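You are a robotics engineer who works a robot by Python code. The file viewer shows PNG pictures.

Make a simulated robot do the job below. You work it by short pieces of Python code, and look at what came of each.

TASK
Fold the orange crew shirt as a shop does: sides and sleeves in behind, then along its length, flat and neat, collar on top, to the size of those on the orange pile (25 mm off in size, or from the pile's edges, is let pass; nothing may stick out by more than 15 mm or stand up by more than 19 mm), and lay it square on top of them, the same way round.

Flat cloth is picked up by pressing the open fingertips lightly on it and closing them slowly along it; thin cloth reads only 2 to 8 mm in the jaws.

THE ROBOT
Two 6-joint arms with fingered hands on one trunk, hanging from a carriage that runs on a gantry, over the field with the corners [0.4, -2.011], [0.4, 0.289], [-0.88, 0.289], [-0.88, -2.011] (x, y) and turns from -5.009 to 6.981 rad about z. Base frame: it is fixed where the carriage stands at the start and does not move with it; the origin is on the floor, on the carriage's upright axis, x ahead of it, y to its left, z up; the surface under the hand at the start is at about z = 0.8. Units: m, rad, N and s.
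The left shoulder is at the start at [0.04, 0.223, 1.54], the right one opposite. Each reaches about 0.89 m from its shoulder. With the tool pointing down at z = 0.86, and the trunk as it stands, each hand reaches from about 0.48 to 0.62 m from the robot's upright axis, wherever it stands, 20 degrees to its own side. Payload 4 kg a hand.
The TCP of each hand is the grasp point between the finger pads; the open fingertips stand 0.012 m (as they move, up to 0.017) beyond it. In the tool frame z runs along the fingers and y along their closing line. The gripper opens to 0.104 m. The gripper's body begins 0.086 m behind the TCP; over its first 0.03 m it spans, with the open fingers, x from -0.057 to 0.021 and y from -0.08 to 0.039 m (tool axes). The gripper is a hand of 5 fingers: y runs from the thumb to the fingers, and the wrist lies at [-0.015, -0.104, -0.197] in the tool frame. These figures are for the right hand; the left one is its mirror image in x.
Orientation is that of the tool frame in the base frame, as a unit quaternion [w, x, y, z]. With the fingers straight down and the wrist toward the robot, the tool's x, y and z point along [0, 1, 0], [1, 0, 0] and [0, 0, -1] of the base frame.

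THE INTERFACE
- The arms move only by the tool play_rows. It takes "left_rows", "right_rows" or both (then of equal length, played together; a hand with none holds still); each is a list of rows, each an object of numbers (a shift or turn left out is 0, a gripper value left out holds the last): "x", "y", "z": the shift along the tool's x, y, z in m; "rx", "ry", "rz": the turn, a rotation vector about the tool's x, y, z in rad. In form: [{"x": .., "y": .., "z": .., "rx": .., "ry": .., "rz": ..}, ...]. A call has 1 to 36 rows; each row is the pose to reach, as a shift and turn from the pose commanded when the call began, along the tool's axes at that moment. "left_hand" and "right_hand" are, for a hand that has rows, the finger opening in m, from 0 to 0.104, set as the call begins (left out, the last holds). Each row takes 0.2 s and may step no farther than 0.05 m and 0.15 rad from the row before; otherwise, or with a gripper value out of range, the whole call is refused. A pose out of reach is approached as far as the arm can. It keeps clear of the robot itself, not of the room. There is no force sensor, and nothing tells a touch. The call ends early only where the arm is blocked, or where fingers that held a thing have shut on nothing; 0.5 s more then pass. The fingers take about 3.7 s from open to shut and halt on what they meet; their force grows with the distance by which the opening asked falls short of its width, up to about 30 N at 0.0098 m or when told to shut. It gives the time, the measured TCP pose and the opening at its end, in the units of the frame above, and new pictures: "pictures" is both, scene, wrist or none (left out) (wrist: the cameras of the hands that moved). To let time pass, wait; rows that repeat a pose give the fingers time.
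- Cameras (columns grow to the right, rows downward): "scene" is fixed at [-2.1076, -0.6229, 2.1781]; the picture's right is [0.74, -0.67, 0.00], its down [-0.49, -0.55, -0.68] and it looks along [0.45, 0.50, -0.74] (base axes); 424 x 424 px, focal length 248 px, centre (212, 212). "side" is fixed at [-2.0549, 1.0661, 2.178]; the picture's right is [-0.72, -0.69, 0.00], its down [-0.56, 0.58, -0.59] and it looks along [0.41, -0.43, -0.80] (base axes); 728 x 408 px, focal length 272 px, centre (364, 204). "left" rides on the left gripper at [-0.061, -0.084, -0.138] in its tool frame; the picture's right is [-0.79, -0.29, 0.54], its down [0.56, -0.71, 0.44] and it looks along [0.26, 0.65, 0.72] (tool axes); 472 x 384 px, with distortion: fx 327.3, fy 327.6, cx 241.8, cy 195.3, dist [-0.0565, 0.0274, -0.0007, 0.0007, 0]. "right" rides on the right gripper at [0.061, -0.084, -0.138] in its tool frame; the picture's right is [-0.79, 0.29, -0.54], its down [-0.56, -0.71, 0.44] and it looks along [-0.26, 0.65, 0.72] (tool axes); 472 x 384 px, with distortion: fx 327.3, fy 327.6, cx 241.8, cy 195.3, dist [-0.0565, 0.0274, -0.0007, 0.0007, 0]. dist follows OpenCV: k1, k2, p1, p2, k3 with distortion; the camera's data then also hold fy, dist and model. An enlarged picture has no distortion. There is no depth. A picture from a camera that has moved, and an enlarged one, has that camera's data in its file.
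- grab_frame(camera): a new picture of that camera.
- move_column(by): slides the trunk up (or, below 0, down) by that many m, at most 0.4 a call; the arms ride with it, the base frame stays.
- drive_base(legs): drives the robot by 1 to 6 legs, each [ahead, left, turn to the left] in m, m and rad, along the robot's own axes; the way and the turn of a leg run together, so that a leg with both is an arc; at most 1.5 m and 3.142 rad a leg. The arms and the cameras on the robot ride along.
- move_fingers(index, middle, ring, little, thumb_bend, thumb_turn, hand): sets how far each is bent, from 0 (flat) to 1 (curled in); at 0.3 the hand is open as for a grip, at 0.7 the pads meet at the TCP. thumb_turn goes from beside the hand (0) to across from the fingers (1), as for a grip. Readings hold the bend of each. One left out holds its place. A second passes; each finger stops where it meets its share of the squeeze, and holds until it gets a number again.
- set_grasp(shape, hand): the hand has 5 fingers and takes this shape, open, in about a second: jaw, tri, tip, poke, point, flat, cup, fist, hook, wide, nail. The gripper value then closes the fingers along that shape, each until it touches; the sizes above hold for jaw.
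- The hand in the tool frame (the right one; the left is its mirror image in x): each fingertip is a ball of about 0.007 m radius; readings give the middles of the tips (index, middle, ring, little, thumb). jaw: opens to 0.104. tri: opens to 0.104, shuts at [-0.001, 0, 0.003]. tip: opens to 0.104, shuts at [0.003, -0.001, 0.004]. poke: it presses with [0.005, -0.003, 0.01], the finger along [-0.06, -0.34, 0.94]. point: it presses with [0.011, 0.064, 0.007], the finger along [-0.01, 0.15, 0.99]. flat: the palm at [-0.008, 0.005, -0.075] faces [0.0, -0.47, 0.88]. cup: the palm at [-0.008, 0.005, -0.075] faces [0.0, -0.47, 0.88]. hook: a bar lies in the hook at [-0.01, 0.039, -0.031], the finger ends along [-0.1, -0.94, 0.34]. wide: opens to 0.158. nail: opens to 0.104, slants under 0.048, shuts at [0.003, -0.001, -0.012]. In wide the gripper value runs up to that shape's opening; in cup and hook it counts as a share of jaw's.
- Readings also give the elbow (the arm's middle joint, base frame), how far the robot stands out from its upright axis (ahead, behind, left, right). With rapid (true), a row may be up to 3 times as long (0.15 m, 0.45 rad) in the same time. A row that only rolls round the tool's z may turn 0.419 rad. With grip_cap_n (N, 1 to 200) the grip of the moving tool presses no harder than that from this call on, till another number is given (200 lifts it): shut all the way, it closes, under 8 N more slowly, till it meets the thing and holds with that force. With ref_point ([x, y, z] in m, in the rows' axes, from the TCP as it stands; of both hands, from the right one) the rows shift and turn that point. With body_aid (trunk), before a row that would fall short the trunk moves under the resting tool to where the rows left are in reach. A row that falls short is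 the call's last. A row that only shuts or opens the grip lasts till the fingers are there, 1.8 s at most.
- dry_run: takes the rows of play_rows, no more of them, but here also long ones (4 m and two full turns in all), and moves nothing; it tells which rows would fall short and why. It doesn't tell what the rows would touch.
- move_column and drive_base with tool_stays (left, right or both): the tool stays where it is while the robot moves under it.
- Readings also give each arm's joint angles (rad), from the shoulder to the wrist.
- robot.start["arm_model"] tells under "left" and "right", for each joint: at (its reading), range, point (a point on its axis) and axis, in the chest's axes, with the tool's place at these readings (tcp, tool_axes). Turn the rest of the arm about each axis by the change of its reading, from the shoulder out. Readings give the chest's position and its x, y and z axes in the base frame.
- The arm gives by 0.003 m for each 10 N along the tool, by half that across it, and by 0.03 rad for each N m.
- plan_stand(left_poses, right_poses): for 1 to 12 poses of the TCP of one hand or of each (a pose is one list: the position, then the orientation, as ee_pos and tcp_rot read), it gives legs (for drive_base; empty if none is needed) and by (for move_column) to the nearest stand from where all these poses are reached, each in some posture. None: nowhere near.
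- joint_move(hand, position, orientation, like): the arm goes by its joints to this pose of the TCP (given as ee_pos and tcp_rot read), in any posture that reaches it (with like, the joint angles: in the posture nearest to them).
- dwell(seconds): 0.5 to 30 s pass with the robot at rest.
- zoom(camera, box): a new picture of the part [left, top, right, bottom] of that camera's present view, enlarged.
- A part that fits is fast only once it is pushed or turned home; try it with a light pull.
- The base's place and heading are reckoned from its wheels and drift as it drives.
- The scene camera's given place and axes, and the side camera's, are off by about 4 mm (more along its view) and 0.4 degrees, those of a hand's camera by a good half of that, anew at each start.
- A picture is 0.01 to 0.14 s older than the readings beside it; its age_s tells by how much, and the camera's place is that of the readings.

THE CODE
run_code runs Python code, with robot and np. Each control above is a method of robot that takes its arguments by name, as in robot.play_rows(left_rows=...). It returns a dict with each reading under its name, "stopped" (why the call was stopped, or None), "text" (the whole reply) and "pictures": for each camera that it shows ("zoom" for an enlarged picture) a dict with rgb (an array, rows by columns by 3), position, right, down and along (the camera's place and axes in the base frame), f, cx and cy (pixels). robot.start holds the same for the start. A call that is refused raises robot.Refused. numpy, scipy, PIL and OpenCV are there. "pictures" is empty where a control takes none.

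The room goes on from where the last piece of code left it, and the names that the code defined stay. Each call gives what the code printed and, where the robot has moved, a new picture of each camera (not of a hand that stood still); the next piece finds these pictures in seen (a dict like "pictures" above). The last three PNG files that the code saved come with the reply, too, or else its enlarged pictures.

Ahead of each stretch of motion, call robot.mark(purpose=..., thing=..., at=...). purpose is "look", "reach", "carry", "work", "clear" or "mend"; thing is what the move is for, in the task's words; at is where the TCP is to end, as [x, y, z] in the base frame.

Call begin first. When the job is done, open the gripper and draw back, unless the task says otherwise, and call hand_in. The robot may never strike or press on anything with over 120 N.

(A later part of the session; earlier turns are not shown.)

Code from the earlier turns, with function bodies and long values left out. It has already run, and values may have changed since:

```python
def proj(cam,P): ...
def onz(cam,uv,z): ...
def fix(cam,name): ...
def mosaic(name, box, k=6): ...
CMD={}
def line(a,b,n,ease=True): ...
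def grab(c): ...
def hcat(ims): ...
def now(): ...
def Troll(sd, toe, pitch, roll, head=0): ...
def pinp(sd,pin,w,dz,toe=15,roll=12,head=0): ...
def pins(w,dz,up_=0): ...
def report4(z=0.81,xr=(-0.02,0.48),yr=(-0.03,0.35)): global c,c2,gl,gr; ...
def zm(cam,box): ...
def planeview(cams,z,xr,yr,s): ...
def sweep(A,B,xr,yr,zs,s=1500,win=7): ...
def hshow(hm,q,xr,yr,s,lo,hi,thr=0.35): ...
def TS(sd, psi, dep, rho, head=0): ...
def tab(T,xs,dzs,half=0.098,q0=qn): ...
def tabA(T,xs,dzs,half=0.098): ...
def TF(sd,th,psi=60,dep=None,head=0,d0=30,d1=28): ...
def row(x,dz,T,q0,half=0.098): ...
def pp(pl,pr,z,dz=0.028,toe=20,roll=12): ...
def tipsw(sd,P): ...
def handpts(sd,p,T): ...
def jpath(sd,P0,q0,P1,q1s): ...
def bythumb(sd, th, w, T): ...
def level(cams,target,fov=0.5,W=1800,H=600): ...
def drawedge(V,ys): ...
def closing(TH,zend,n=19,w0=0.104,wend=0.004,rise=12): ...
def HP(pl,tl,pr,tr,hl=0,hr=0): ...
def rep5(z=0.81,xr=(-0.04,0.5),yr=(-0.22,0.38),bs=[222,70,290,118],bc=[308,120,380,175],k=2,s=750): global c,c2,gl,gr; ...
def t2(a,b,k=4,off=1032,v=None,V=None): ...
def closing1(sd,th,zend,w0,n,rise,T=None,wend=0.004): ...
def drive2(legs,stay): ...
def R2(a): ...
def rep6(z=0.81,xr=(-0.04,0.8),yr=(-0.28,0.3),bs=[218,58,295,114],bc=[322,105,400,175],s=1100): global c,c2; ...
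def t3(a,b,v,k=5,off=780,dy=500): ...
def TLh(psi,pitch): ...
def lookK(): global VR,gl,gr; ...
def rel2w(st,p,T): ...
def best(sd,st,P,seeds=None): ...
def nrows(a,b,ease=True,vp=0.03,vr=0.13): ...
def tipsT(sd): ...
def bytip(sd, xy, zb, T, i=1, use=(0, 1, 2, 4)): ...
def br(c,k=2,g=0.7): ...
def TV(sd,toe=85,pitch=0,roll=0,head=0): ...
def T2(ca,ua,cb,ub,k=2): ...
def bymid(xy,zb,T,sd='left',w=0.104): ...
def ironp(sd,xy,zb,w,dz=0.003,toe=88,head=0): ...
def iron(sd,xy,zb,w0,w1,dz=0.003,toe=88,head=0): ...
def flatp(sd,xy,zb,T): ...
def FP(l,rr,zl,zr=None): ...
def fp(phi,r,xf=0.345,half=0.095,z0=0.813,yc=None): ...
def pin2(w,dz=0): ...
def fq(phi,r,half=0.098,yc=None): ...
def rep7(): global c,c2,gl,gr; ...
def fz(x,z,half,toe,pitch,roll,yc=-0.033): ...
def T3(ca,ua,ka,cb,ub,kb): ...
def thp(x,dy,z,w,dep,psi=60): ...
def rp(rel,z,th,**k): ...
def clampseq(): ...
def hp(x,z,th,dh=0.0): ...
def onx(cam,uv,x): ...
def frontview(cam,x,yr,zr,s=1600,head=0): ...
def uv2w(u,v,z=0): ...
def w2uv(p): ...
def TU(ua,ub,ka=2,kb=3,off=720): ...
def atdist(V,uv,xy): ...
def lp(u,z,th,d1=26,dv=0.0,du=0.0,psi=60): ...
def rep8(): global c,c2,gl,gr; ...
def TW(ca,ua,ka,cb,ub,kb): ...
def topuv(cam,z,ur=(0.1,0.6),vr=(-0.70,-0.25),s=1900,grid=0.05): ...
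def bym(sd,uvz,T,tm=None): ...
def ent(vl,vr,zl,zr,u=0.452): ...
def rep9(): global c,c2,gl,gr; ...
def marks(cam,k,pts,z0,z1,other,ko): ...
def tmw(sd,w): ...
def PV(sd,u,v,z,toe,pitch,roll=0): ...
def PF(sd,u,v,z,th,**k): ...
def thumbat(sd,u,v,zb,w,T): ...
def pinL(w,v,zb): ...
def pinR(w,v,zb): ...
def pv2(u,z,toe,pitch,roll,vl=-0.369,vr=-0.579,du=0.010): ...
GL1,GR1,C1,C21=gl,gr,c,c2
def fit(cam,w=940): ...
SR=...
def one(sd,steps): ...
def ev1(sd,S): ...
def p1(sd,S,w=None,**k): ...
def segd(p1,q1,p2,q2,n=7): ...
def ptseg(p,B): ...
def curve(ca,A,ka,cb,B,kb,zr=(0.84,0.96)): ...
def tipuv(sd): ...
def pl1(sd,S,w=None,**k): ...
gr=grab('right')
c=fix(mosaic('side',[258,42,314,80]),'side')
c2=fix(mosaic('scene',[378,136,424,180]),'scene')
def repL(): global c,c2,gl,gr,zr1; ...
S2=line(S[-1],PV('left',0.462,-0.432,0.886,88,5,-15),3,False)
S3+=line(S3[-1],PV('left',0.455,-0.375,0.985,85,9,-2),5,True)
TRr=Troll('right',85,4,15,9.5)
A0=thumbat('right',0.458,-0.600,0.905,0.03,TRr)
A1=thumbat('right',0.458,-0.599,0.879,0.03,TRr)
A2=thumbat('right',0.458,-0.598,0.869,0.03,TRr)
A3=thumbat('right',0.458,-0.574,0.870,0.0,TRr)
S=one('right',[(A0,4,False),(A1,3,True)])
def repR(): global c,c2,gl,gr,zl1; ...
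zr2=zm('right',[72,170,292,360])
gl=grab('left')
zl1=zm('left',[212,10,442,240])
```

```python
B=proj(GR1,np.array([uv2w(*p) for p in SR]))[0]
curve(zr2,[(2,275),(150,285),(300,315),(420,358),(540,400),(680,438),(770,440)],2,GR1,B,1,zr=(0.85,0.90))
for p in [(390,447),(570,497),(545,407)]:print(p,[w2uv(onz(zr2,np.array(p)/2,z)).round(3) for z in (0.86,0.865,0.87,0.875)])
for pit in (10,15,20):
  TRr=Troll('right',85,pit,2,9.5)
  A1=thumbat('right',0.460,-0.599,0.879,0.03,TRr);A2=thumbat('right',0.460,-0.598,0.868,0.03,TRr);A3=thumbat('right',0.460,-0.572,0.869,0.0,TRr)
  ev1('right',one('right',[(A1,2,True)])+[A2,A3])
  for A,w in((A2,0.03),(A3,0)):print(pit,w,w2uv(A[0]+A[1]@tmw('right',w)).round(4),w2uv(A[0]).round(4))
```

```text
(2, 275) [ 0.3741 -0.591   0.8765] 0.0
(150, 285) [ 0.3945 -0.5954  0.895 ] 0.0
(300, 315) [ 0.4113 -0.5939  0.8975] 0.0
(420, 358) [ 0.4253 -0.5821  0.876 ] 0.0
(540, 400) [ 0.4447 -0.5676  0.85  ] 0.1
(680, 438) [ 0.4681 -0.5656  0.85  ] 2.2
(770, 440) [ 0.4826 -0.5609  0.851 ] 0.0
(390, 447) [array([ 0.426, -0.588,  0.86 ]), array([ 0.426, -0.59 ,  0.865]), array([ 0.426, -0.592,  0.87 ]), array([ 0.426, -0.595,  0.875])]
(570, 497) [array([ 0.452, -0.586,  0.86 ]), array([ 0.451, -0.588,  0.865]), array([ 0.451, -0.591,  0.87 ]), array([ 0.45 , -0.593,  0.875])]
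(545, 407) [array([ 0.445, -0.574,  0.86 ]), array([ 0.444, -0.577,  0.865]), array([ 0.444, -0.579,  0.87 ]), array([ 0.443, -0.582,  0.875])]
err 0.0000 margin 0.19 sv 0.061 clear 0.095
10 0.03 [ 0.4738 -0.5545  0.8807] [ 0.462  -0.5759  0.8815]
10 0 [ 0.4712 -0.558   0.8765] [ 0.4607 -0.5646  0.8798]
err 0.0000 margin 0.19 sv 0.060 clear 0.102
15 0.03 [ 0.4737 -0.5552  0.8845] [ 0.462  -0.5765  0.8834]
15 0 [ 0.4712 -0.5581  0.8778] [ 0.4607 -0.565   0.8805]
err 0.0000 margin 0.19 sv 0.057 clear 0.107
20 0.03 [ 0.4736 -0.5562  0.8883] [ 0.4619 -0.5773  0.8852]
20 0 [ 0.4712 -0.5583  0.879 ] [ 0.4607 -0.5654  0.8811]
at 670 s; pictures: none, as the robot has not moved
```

```python
TRr=Troll('right',85,20,2,9.5)
A1=thumbat('right',0.461,-0.600,0.874,0.03,TRr);A2=thumbat('right',0.461,-0.598,0.8665,0.03,TRr);A3=thumbat('right',0.461,-0.571,0.8675,0.0,TRr)
S=one('right',[(A1,3,False),(A2,2,True)])
r=pl1('right',S)
print(tipuv('right'))
r=pl1('right',line(A2,A3,5,False)+[A3],0.0)
print(tipuv('right'))
S=one('right',[(PV('right',0.461,-0.570,0.912,85,14,0),4,True)])
r=pl1('right',S)
repR()
```

```text
t 671.5 stopped None chest [-0.025, -0.4846, 1.3814] base [-0.0274, -0.4853, 0.165]
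  left [ 0.5113 -0.2948  0.985 ] dev [ 0.6 -0.   0. ] rot [0.009 0.004 0.006] w 0.0269 bend [0.6, 0.6, 0.59, 0.61, 0.6, 1.0] tipz [0.977  0.9777 0.9814 0.994  0.9725]
  right [ 0.5507 -0.4946  0.8839] dev [-1.1 -1.6  0.2] rot [-0.01   0.006  0.008] w 0.0294 bend [0.59, 0.59, 0.58, 0.59, 0.59, 1.0] tipz [0.8806 0.8802 0.8831 0.8933 0.8671]
[[ 0.4561 -0.5557  0.8876]
 [ 0.4734 -0.557   0.8872]
 [ 0.4906 -0.5597  0.8901]
 [ 0.5115 -0.5647  0.9003]
 [ 0.4597 -0.5997  0.8741]]
t 673.2 stopped None chest [-0.0251, -0.4846, 1.3814] base [-0.0274, -0.4853, 0.167]
  left [ 0.5111 -0.2948  0.985 ] dev [ 0.4 -0.   0. ] rot [0.009 0.004 0.006] w 0.0269 bend [0.6, 0.6, 0.59, 0.61, 0.6, 1.0] tipz [0.977  0.9777 0.9814 0.994  0.9725]
  right [ 0.5469 -0.4814  0.88  ] dev [-1.6 -1.   0.4] rot [-0.01   0.006  0.008] w 0.0 bend [0.7, 0.71, 0.71, 0.71, 0.7, 1.0] tipz [0.87   0.8691 0.8724 0.8843 0.8669]
[[ 0.4542 -0.5613  0.877 ]
 [ 0.47   -0.5615  0.8761]
 [ 0.4855 -0.5657  0.8794]
 [ 0.5047 -0.5679  0.8913]
 [ 0.4612 -0.5699  0.8739]]
t 674.8 stopped None chest [-0.0251, -0.4846, 1.3813] base [-0.0274, -0.4853, 0.167]
  left [ 0.5111 -0.2948  0.985 ] dev [ 0.4 -0.   0. ] rot [0.009 0.004 0.006] w 0.0269 bend [0.6, 0.6, 0.59, 0.61, 0.6, 1.0] tipz [0.977  0.9777 0.9814 0.994  0.9725]
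  right [ 0.5473 -0.4872  0.9118] dev [-1.5 -1.1 -0.2] rot [-0.002  0.005 -0.001] w 0.0 bend [0.7, 0.71, 0.71, 0.71, 0.7, 1.0] tipz [0.9018 0.9018 0.9058 0.9176 0.9008]
at 675 s; pictures: scene, right, side, a.png, b.png
```

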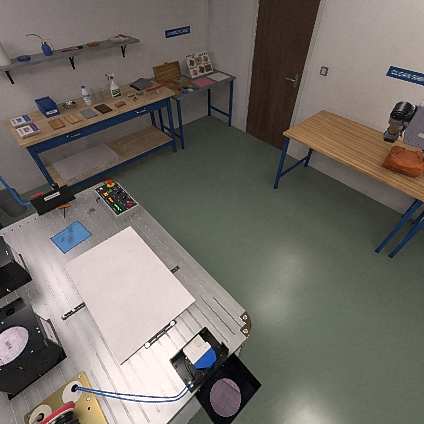

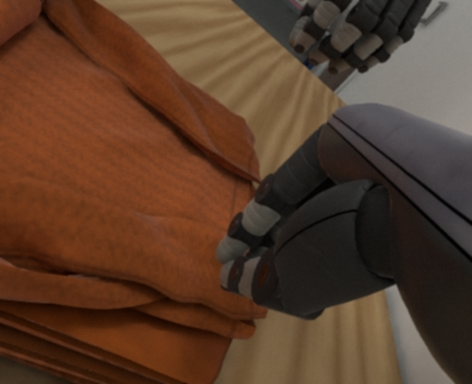

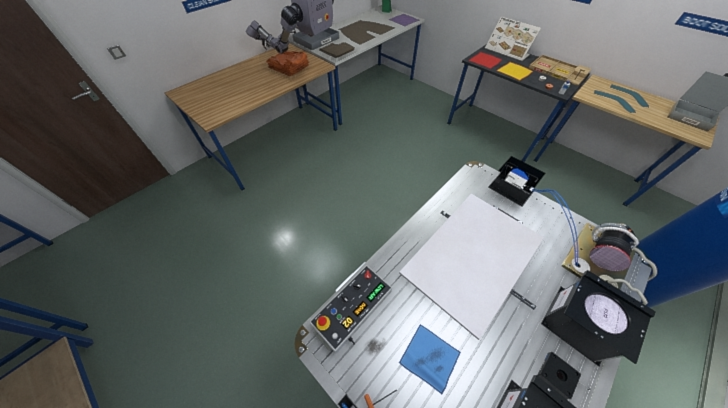

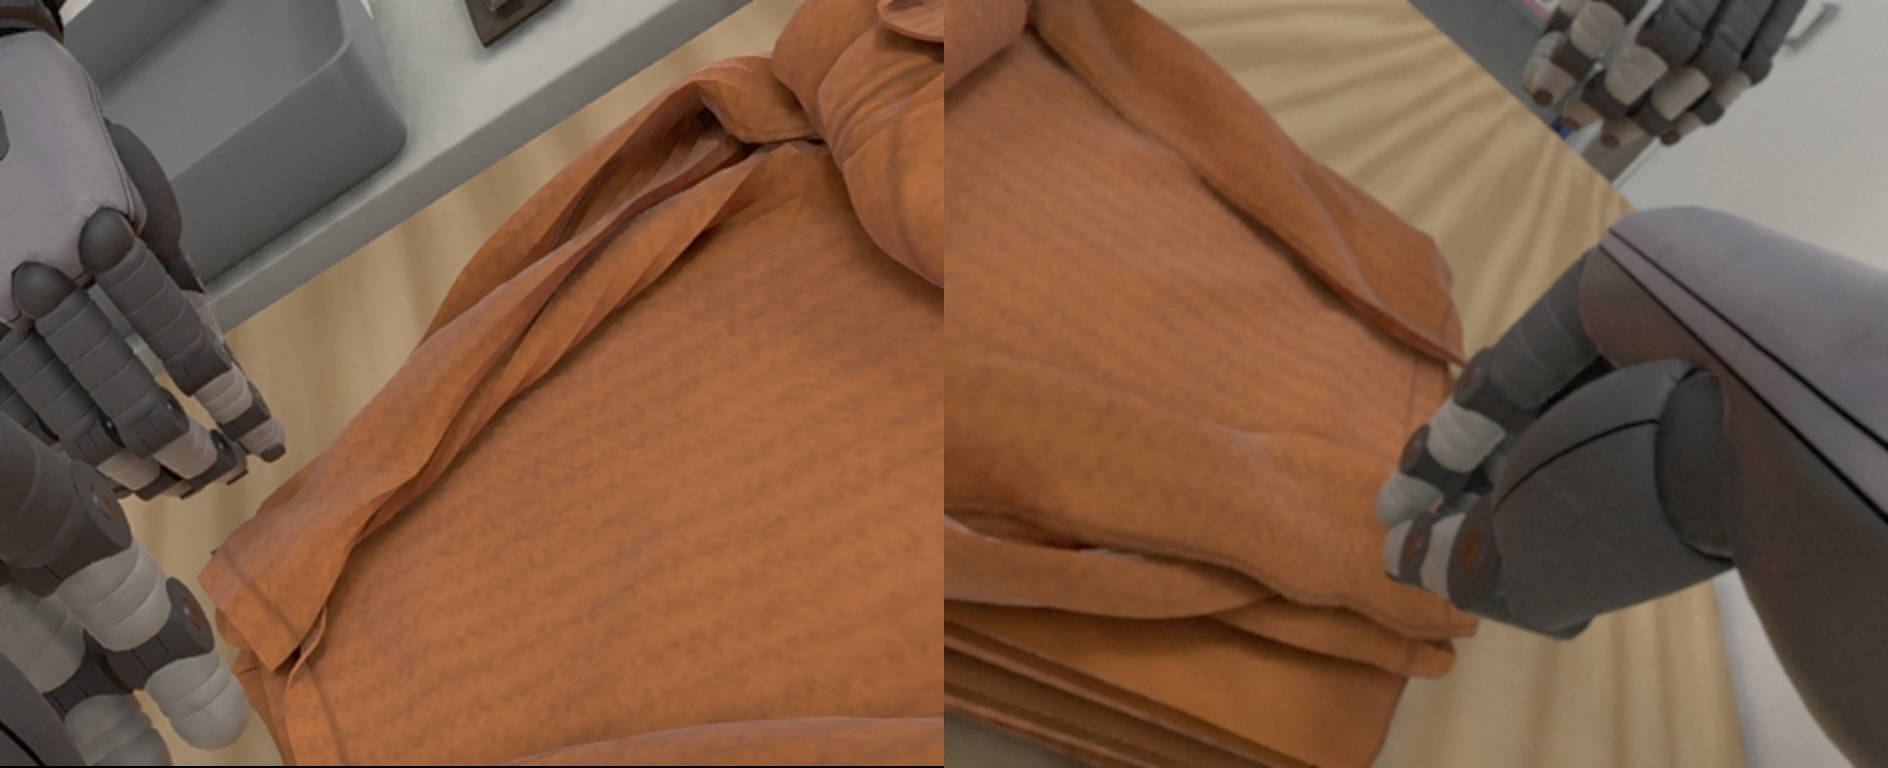

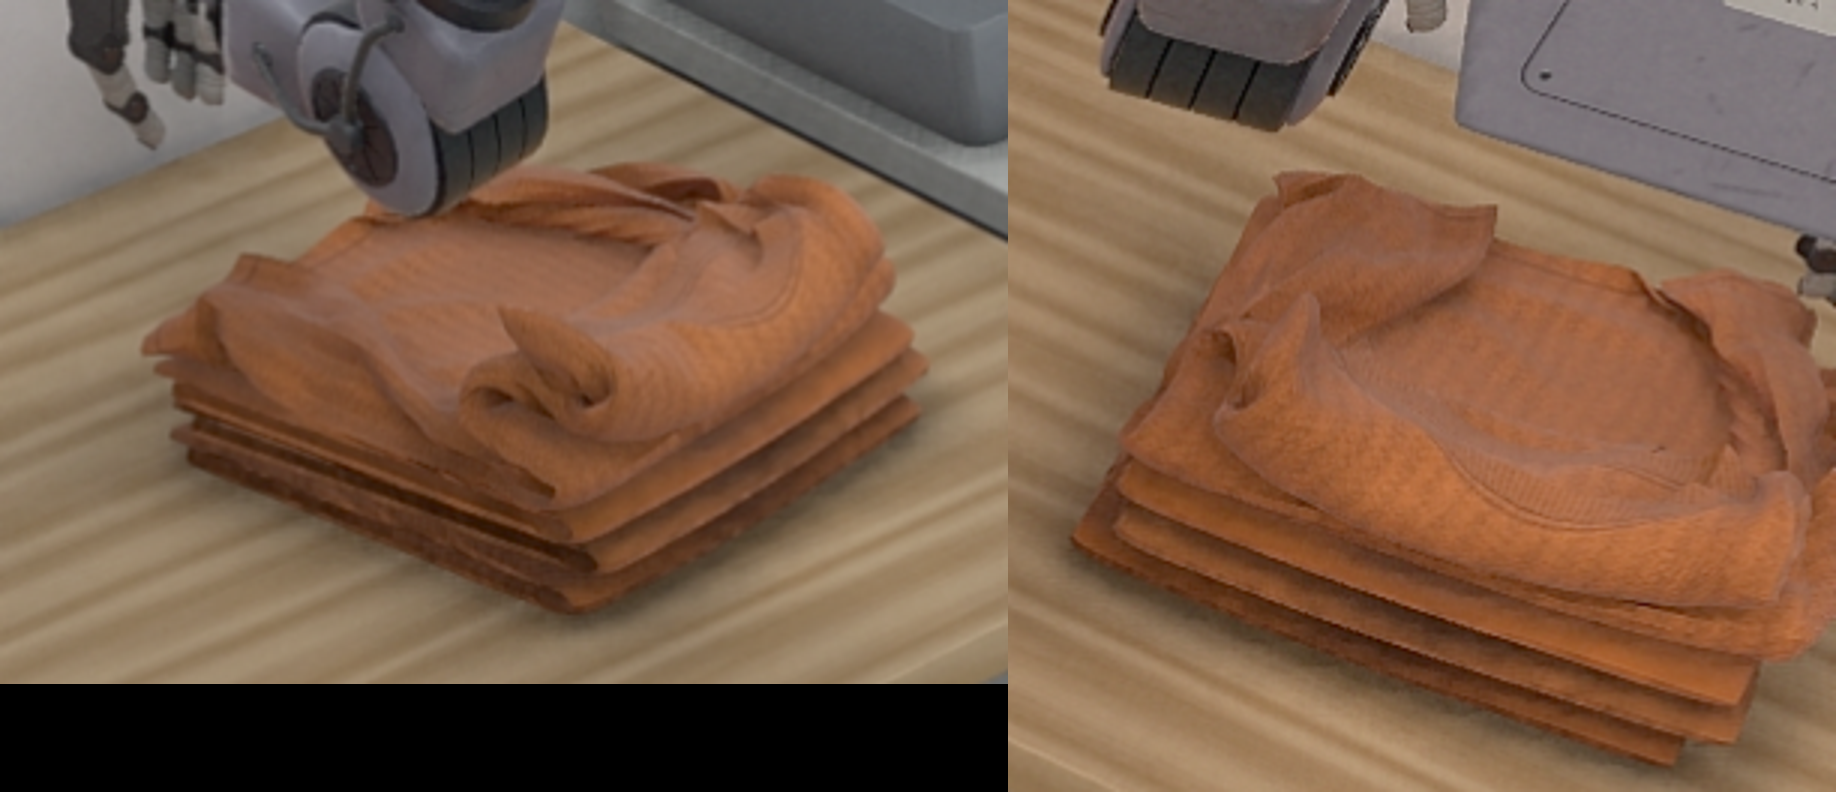

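```python
zr2=zm('right',[60,200,290,384]);zl3=zm('left',[235,140,335,230]);zs=zm('scene',[404,146,424,166]);hcat([br(zl3,2),br(zr2,2)]).save('a.png');br(zs,2).save('b.png')
```

```text
at 675 s; pictures: a.png, b.png
```

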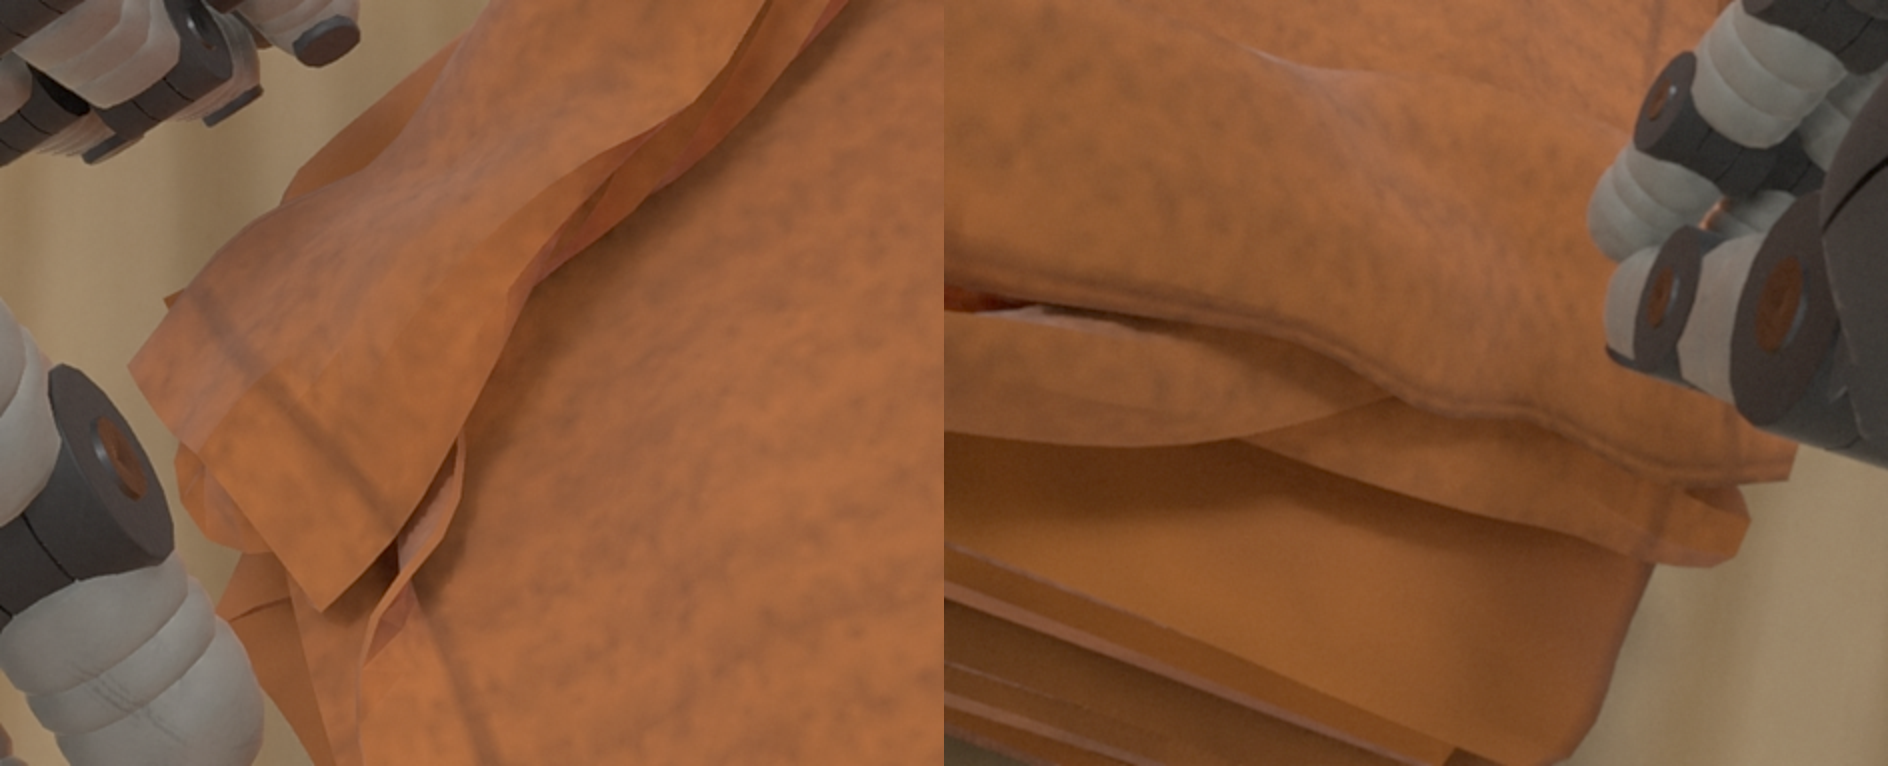

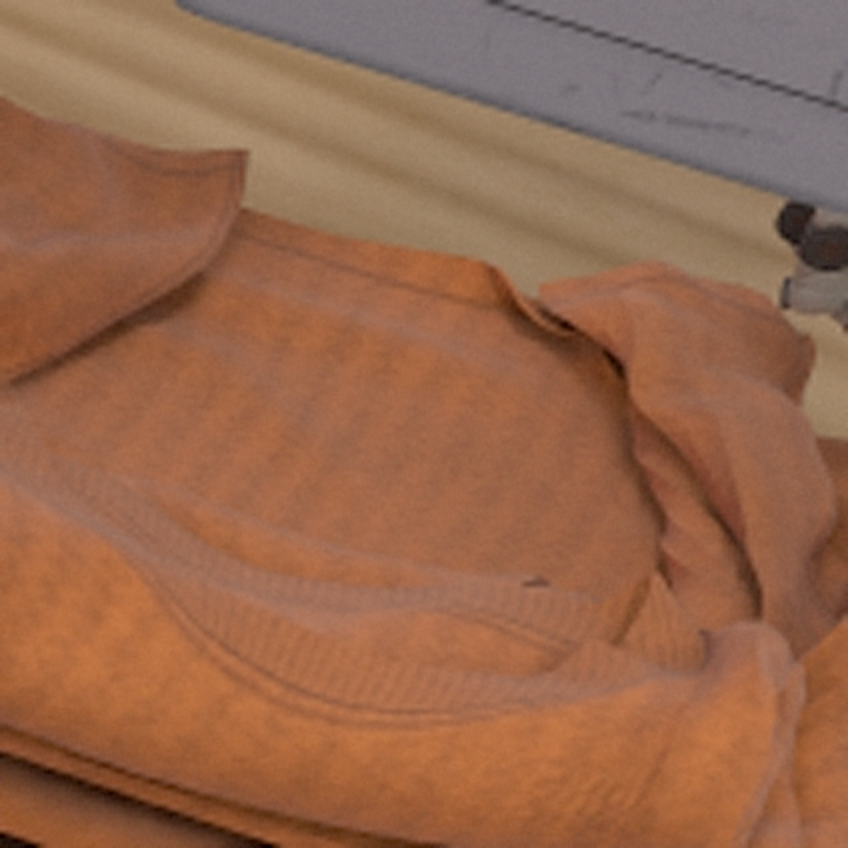

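```python
zsf=fix(zs,'scene')
print('stitch');curve(zl3,[(192,288),(225,345),(265,385),(330,460),(392,535)],2,zsf,[(565,312),(600,297),(665,283),(720,300),(790,338)],2,zr=(0.85,0.91))
print('corner',TW(zl3,(165,298),2,zr2,(843,478),2),'inner corner',TW(zl3,(322,610),2,zsf,(540,288),2),'crest',TW(zl3,(128,370),2,zsf,(660,263),2))
print('seam');curve(zr2,[(843,478),(720,470),(560,412),(450,395),(330,325),(150,290),(2,262)],2,zsf,[(812,340),(810,380),(800,405),(830,470),(835,520),(815,570)],2,zr=(0.85,0.91))
for p in [(843,478),(720,470),(560,412),(450,395),(330,325),(150,290),(2,262)]:print(p,[w2uv(onz(zr2,np.array(p)/2,z)).round(3) for z in (0.865,0.875,0.885)])
print('inner');curve(zl3,[(322,610),(420,500),(520,290),(600,160),(690,105),(760,2)],2,zsf,[(540,288),(600,340),(625,360),(635,405),(680,450),(720,510)],2,zr=(0.85,0.91))
```

```text
stitch
(192, 288) [ 0.4933 -0.5725  0.878 ] 10.1
(225, 345) [ 0.4885 -0.553   0.882 ] 0.1
(265, 385) [ 0.4829 -0.5381  0.885 ] 0.2
(330, 460) [ 0.4798 -0.5266  0.8785] 0.9
(392, 535) [ 0.4786 -0.5195  0.8685] 9.8
corner (array([ 0.5   , -0.5724,  0.8816]), array([0.0037, 0.0037])) inner corner (array([ 0.4898, -0.5129,  0.8698]), array([0.0003, 0.0003])) crest (array([ 0.4929, -0.5373,  0.8918]), array([0.007, 0.007]))
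seam
(843, 478) [ 0.5051 -0.5708  0.881 ] 38.4
(720, 470) [ 0.4842 -0.5771  0.8785] 1.1
(560, 412) [ 0.4577 -0.5789  0.8775] 0.7
(450, 395) [ 0.4415 -0.5839  0.878 ] 1.0
(330, 325) [ 0.4221 -0.5856  0.8835] 0.3
(150, 290) [ 0.4013 -0.5915  0.884 ] 1.2
(2, 262) [ 0.3863 -0.5948  0.8825] 0.6
(843, 478) [array([ 0.518, -0.559,  0.865]), array([ 0.51 , -0.566,  0.875]), array([ 0.502, -0.574,  0.885])]
(720, 470) [array([ 0.493, -0.568,  0.865]), array([ 0.486, -0.575,  0.875]), array([ 0.48 , -0.582,  0.885])]
(560, 412) [array([ 0.463, -0.57 ,  0.865]), array([ 0.459, -0.577,  0.875]), array([ 0.454, -0.584,  0.885])]
(450, 395) [array([ 0.446, -0.576,  0.865]), array([ 0.443, -0.582,  0.875]), array([ 0.439, -0.588,  0.885])]
(330, 325) [array([ 0.426, -0.573,  0.865]), array([ 0.424, -0.58 ,  0.875]), array([ 0.422, -0.587,  0.885])]
(150, 290) [array([ 0.403, -0.58 ,  0.865]), array([ 0.402, -0.586,  0.875]), array([ 0.401, -0.592,  0.885])]
(2, 262) [array([ 0.386, -0.584,  0.865]), array([ 0.386, -0.59 ,  0.875]), array([ 0.386, -0.596,  0.885])]
inner
(322, 610) [ 0.4906 -0.5146  0.8685] 0.3
(420, 500) [ 0.4693 -0.5109  0.8795] 0.4
(520, 290) [ 0.4562 -0.5619  0.854 ] 0.1
(600, 160) [ 0.4311 -0.5357  0.888 ] 8.6
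(690, 105) [ 0.4172 -0.5252  0.8965] 0.1
(760, 2) [ 0.4051 -0.535   0.8955] 0.2
at 675 s; pictures: none, as the robot has not moved
```

```python
for toe,pit,ro in ((85,40,0),(75,40,0),(75,40,-8),(70,42,-5),(80,45,-8)):
  TRr=Troll('right',toe,pit,ro,9.5)
  A1=thumbat('right',0.478,-0.603,0.880,0.03,TRr);A2=thumbat('right',0.478,-0.598,0.867,0.03,TRr);A3=thumbat('right',0.478,-0.564,0.868,0.03,TRr);A4=thumbat('right',0.478,-0.564,0.869,0.0,TRr)
  print(toe,pit,ro);oL,oR=ev1('right',one('right',[(A1,4,True)])+[A2,A3,A4])
  tp=np.array([[0.008,0.022,0.0035],[-0.01,0.022,0.004],[-0.028,0.022,0],[-0.05,0.02,-0.014]])
  print(np.array([w2uv(A3[0]+A3[1]@t) for t in tp]).round(3).tolist(),w2uv(A4[0]).round(4))
```

```text
85 40 0
err 0.0187 margin 0.07 sv 0.023 clear 0.090
[[0.473, -0.528, 0.903], [0.491, -0.53, 0.903], [0.509, -0.534, 0.906], [0.53, -0.546, 0.915]] [ 0.4784 -0.5595  0.8831]
75 40 0
err 0.0001 margin 0.19 sv 0.040 clear 0.099
[[0.479, -0.528, 0.903], [0.497, -0.532, 0.903], [0.514, -0.54, 0.906], [0.532, -0.555, 0.915]] [ 0.4792 -0.5596  0.8831]
75 40 -8
err 0.0001 margin 0.19 sv 0.066 clear 0.098
[[0.48, -0.527, 0.902], [0.497, -0.533, 0.904], [0.512, -0.542, 0.909], [0.528, -0.559, 0.92]] [ 0.4788 -0.5595  0.883 ]
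70 42 -5
err 0.0001 margin 0.19 sv 0.066 clear 0.101
[[0.482, -0.529, 0.904], [0.499, -0.536, 0.905], [0.514, -0.545, 0.909], [0.53, -0.564, 0.919]] [ 0.4793 -0.5599  0.8832]
80 45 -8
err 0.0001 margin 0.19 sv 0.033 clear 0.100
[[0.476, -0.53, 0.905], [0.493, -0.534, 0.907], [0.51, -0.542, 0.911], [0.527, -0.558, 0.922]] [ 0.4783 -0.5601  0.8834]
at 675 s; pictures: none, as the robot has not moved
```

```python
TRr=Troll('right',78,40,-6,9.5)
th=lambda v,z,w=0.03,u=0.474:thumbat('right',u,v,z,w,TRr)
S=one('right',[(th(-0.604,0.888),4,False),(th(-0.600,0.8665),3,True),(th(-0.577,0.8665),3,True)])
ev1('right',S)
r=pl1('right',S,0.03)
print(tipuv('right'))
def zR(box=[100,210,320,384]):
    global zr2,zl3
    zr2=zm('right',box);zl3=zm('left',[225,120,345,230]);hcat([br(zl3,2),br(zr2,2)]).save('a.png')
zR()
```

```text
err 0.0001 margin 0.19 sv 0.056 clear 0.106
t 677.2 stopped None chest [-0.0251, -0.4845, 1.3814] base [-0.0274, -0.4853, 0.165]
  left [ 0.5112 -0.2947  0.9851] dev [0.5 0.1 0.1] rot [0.009 0.004 0.006] w 0.0269 bend [0.6, 0.6, 0.59, 0.61, 0.6, 1.0] tipz [0.9771 0.9778 0.9815 0.9941 0.9726]
  right [ 0.5614 -0.4761  0.8897] dev [-1.8 -1.3 -0.5] rot [-0.008  0.008  0.007] w 0.0304 bend [0.59, 0.58, 0.59, 0.59, 0.57, 1.0] tipz [0.8925 0.8937 0.8986 0.9097 0.8656]
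[[ 0.4729 -0.5413  0.8995]
 [ 0.4891 -0.5467  0.9007]
 [ 0.5057 -0.5535  0.9056]
 [ 0.5224 -0.5644  0.9167]
 [ 0.4714 -0.5789  0.8726]]
at 677 s; pictures: scene, right, side, a.png
```

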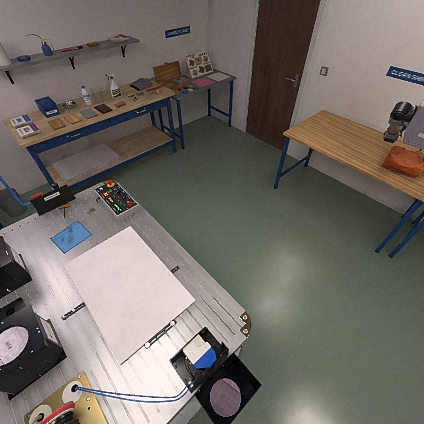

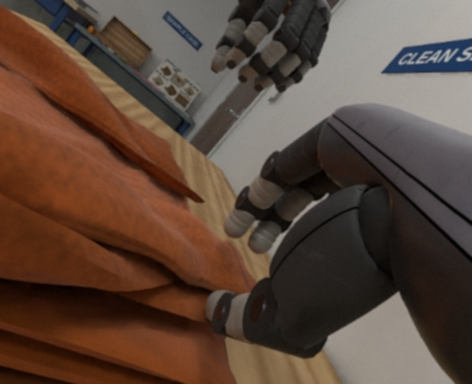

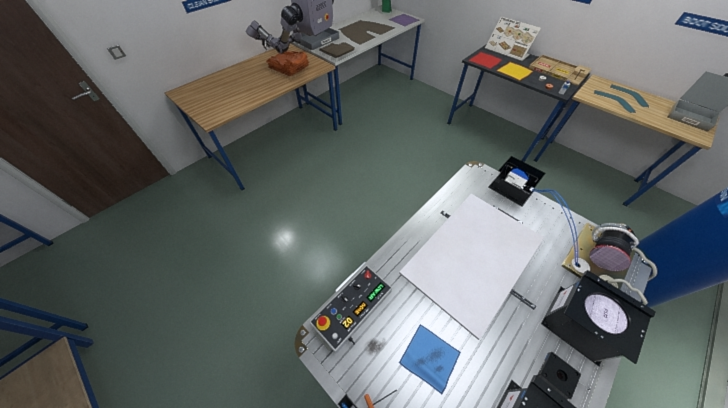

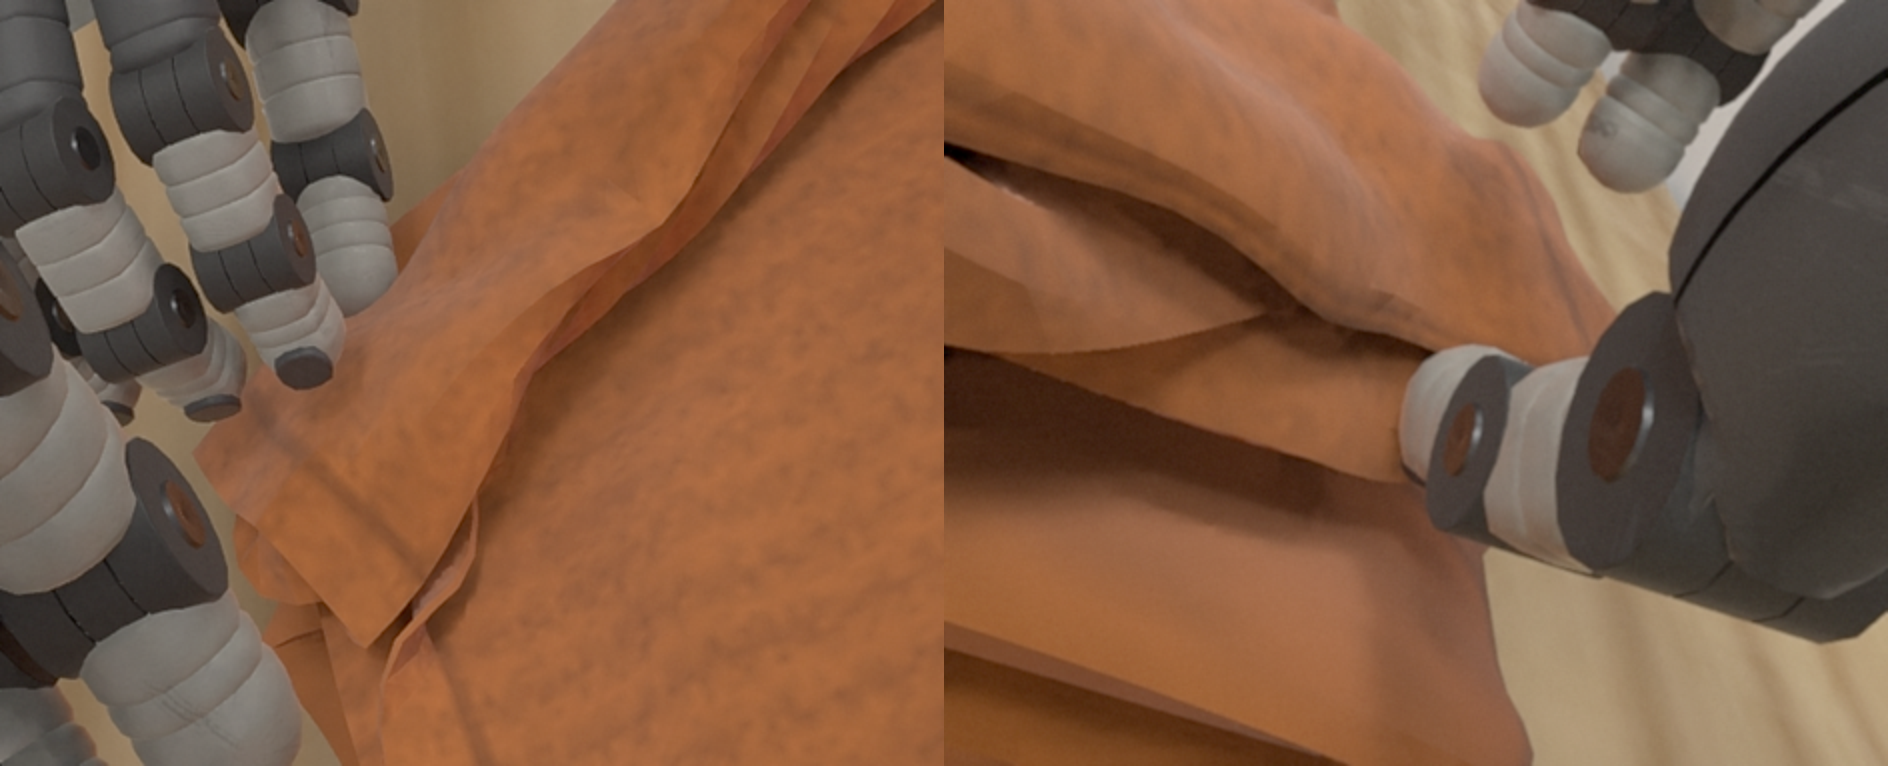

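```python
S=one('right',[(th(-0.569,0.866),2,False),(th(-0.563,0.869),2,True)])
r=pl1('right',S)
print(tipuv('right'));zR()
```

```text
t 678.6 stopped None chest [-0.0251, -0.4846, 1.3813] base [-0.0274, -0.4853, 0.167]
  left [ 0.5111 -0.2948  0.985 ] dev [ 0.4 -0.   0. ] rot [0.009 0.004 0.006] w 0.0269 bend [0.6, 0.6, 0.59, 0.61, 0.6, 1.0] tipz [0.977  0.9777 0.9814 0.994  0.9725]
  right [ 0.5592 -0.462   0.8925] dev [-1.7 -1.  -0.2] rot [-0.008  0.008  0.007] w 0.0304 bend [0.59, 0.58, 0.59, 0.59, 0.57, 1.0] tipz [0.8953 0.8965 0.9014 0.9125 0.8684]
[[ 0.473  -0.527   0.9023]
 [ 0.4892 -0.5325  0.9035]
 [ 0.5058 -0.5392  0.9084]
 [ 0.5226 -0.5501  0.9195]
 [ 0.4716 -0.5646  0.8754]]
at 679 s; pictures: scene, right, side, a.png
```

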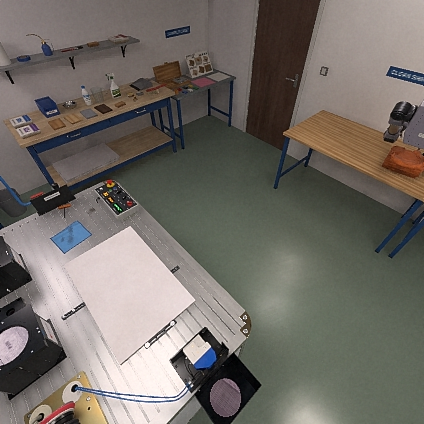

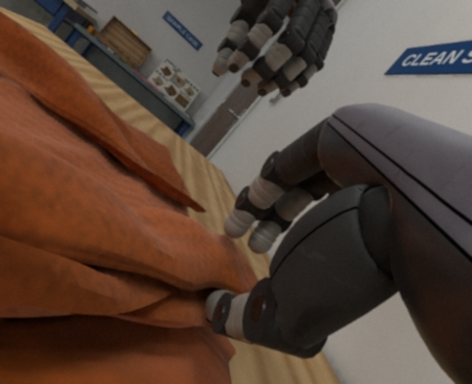

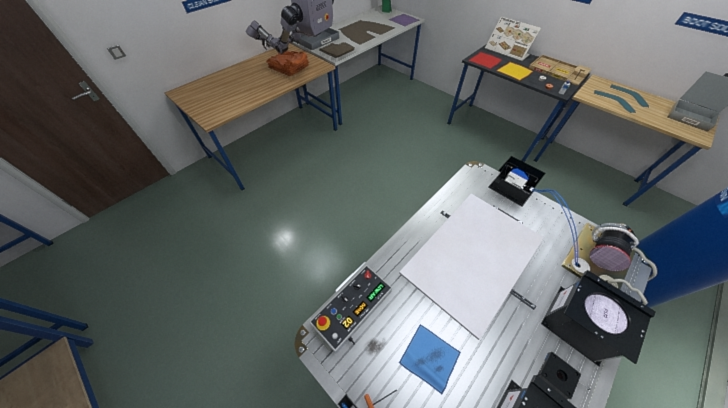

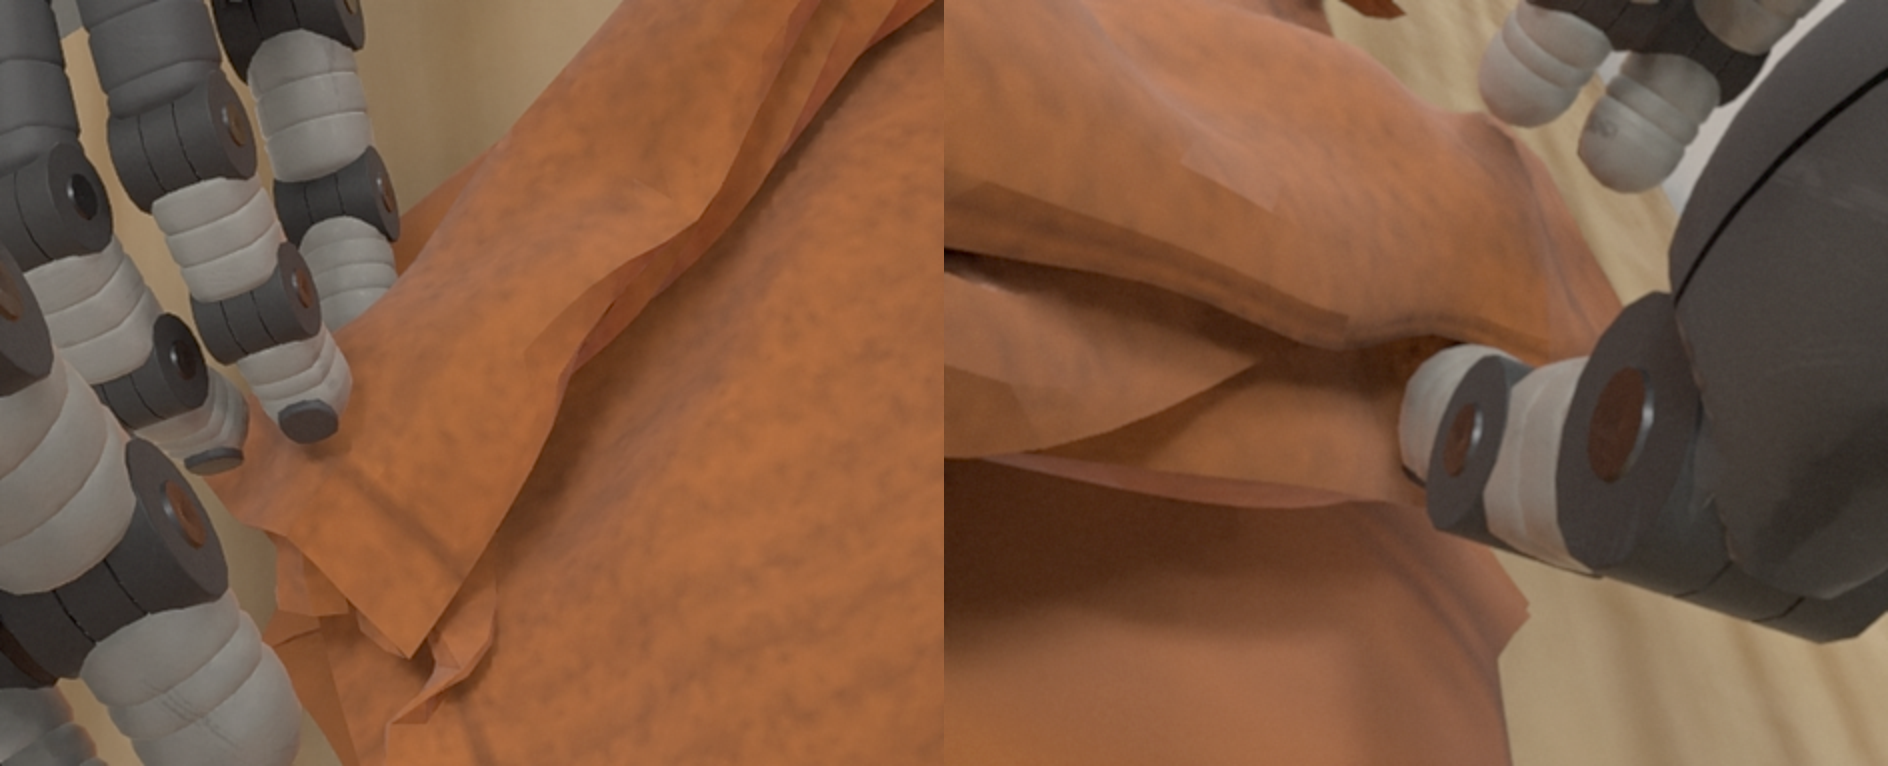

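```python
A3=CMD['right'];A4=th(-0.563,0.8705,0.0)
r=pl1('right',line(A3,A4,5,False)+[A4],0.0)
print(tipuv('right'))
S=one('right',[(PV('right',0.472,-0.572,0.915,80,32,-6),4,True)])
ev1('right',S)
r=pl1('right',S)
repR()
```

```text
t 680.3 stopped None chest [-0.0251, -0.4846, 1.3814] base [-0.0274, -0.4853, 0.165]
  left [ 0.5112 -0.2949  0.985 ] dev [ 0.5 -0.1  0. ] rot [0.009 0.004 0.006] w 0.0269 bend [0.6, 0.6, 0.59, 0.61, 0.6, 1.0] tipz [0.977  0.9777 0.9814 0.994  0.9725]
  right [ 0.5588 -0.4739  0.8841] dev [-1.6 -1.4 -0.4] rot [-0.008  0.008  0.007] w 0.0 bend [0.69, 0.71, 0.71, 0.72, 0.7, 1.0] tipz [0.8756 0.8763 0.8789 0.8906 0.8676]
[[ 0.4683 -0.5529  0.8826]
 [ 0.4831 -0.5574  0.8833]
 [ 0.4977 -0.5649  0.8859]
 [ 0.5118 -0.5782  0.8976]
 [ 0.4732 -0.5662  0.8746]]
err 0.0000 margin 0.19 sv 0.064 clear 0.107
t 682.3 stopped None chest [-0.025, -0.4846, 1.3813] base [-0.0274, -0.4853, 0.167]
  left [ 0.5112 -0.2947  0.985 ] dev [0.5 0.1 0. ] rot [0.009 0.004 0.006] w 0.0269 bend [0.6, 0.6, 0.59, 0.61, 0.6, 1.0] tipz [0.977  0.9777 0.9814 0.994  0.9725]
  right [ 0.5587 -0.4871  0.9154] dev [-1.2 -0.8  0.4] rot [-0.008  0.006  0.005] w 0.0 bend [0.69, 0.71, 0.72, 0.72, 0.7, 1.0] tipz [0.9061 0.9071 0.9108 0.9233 0.9003]
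at 684 s; pictures: scene, right, side, a.png, b.png
```

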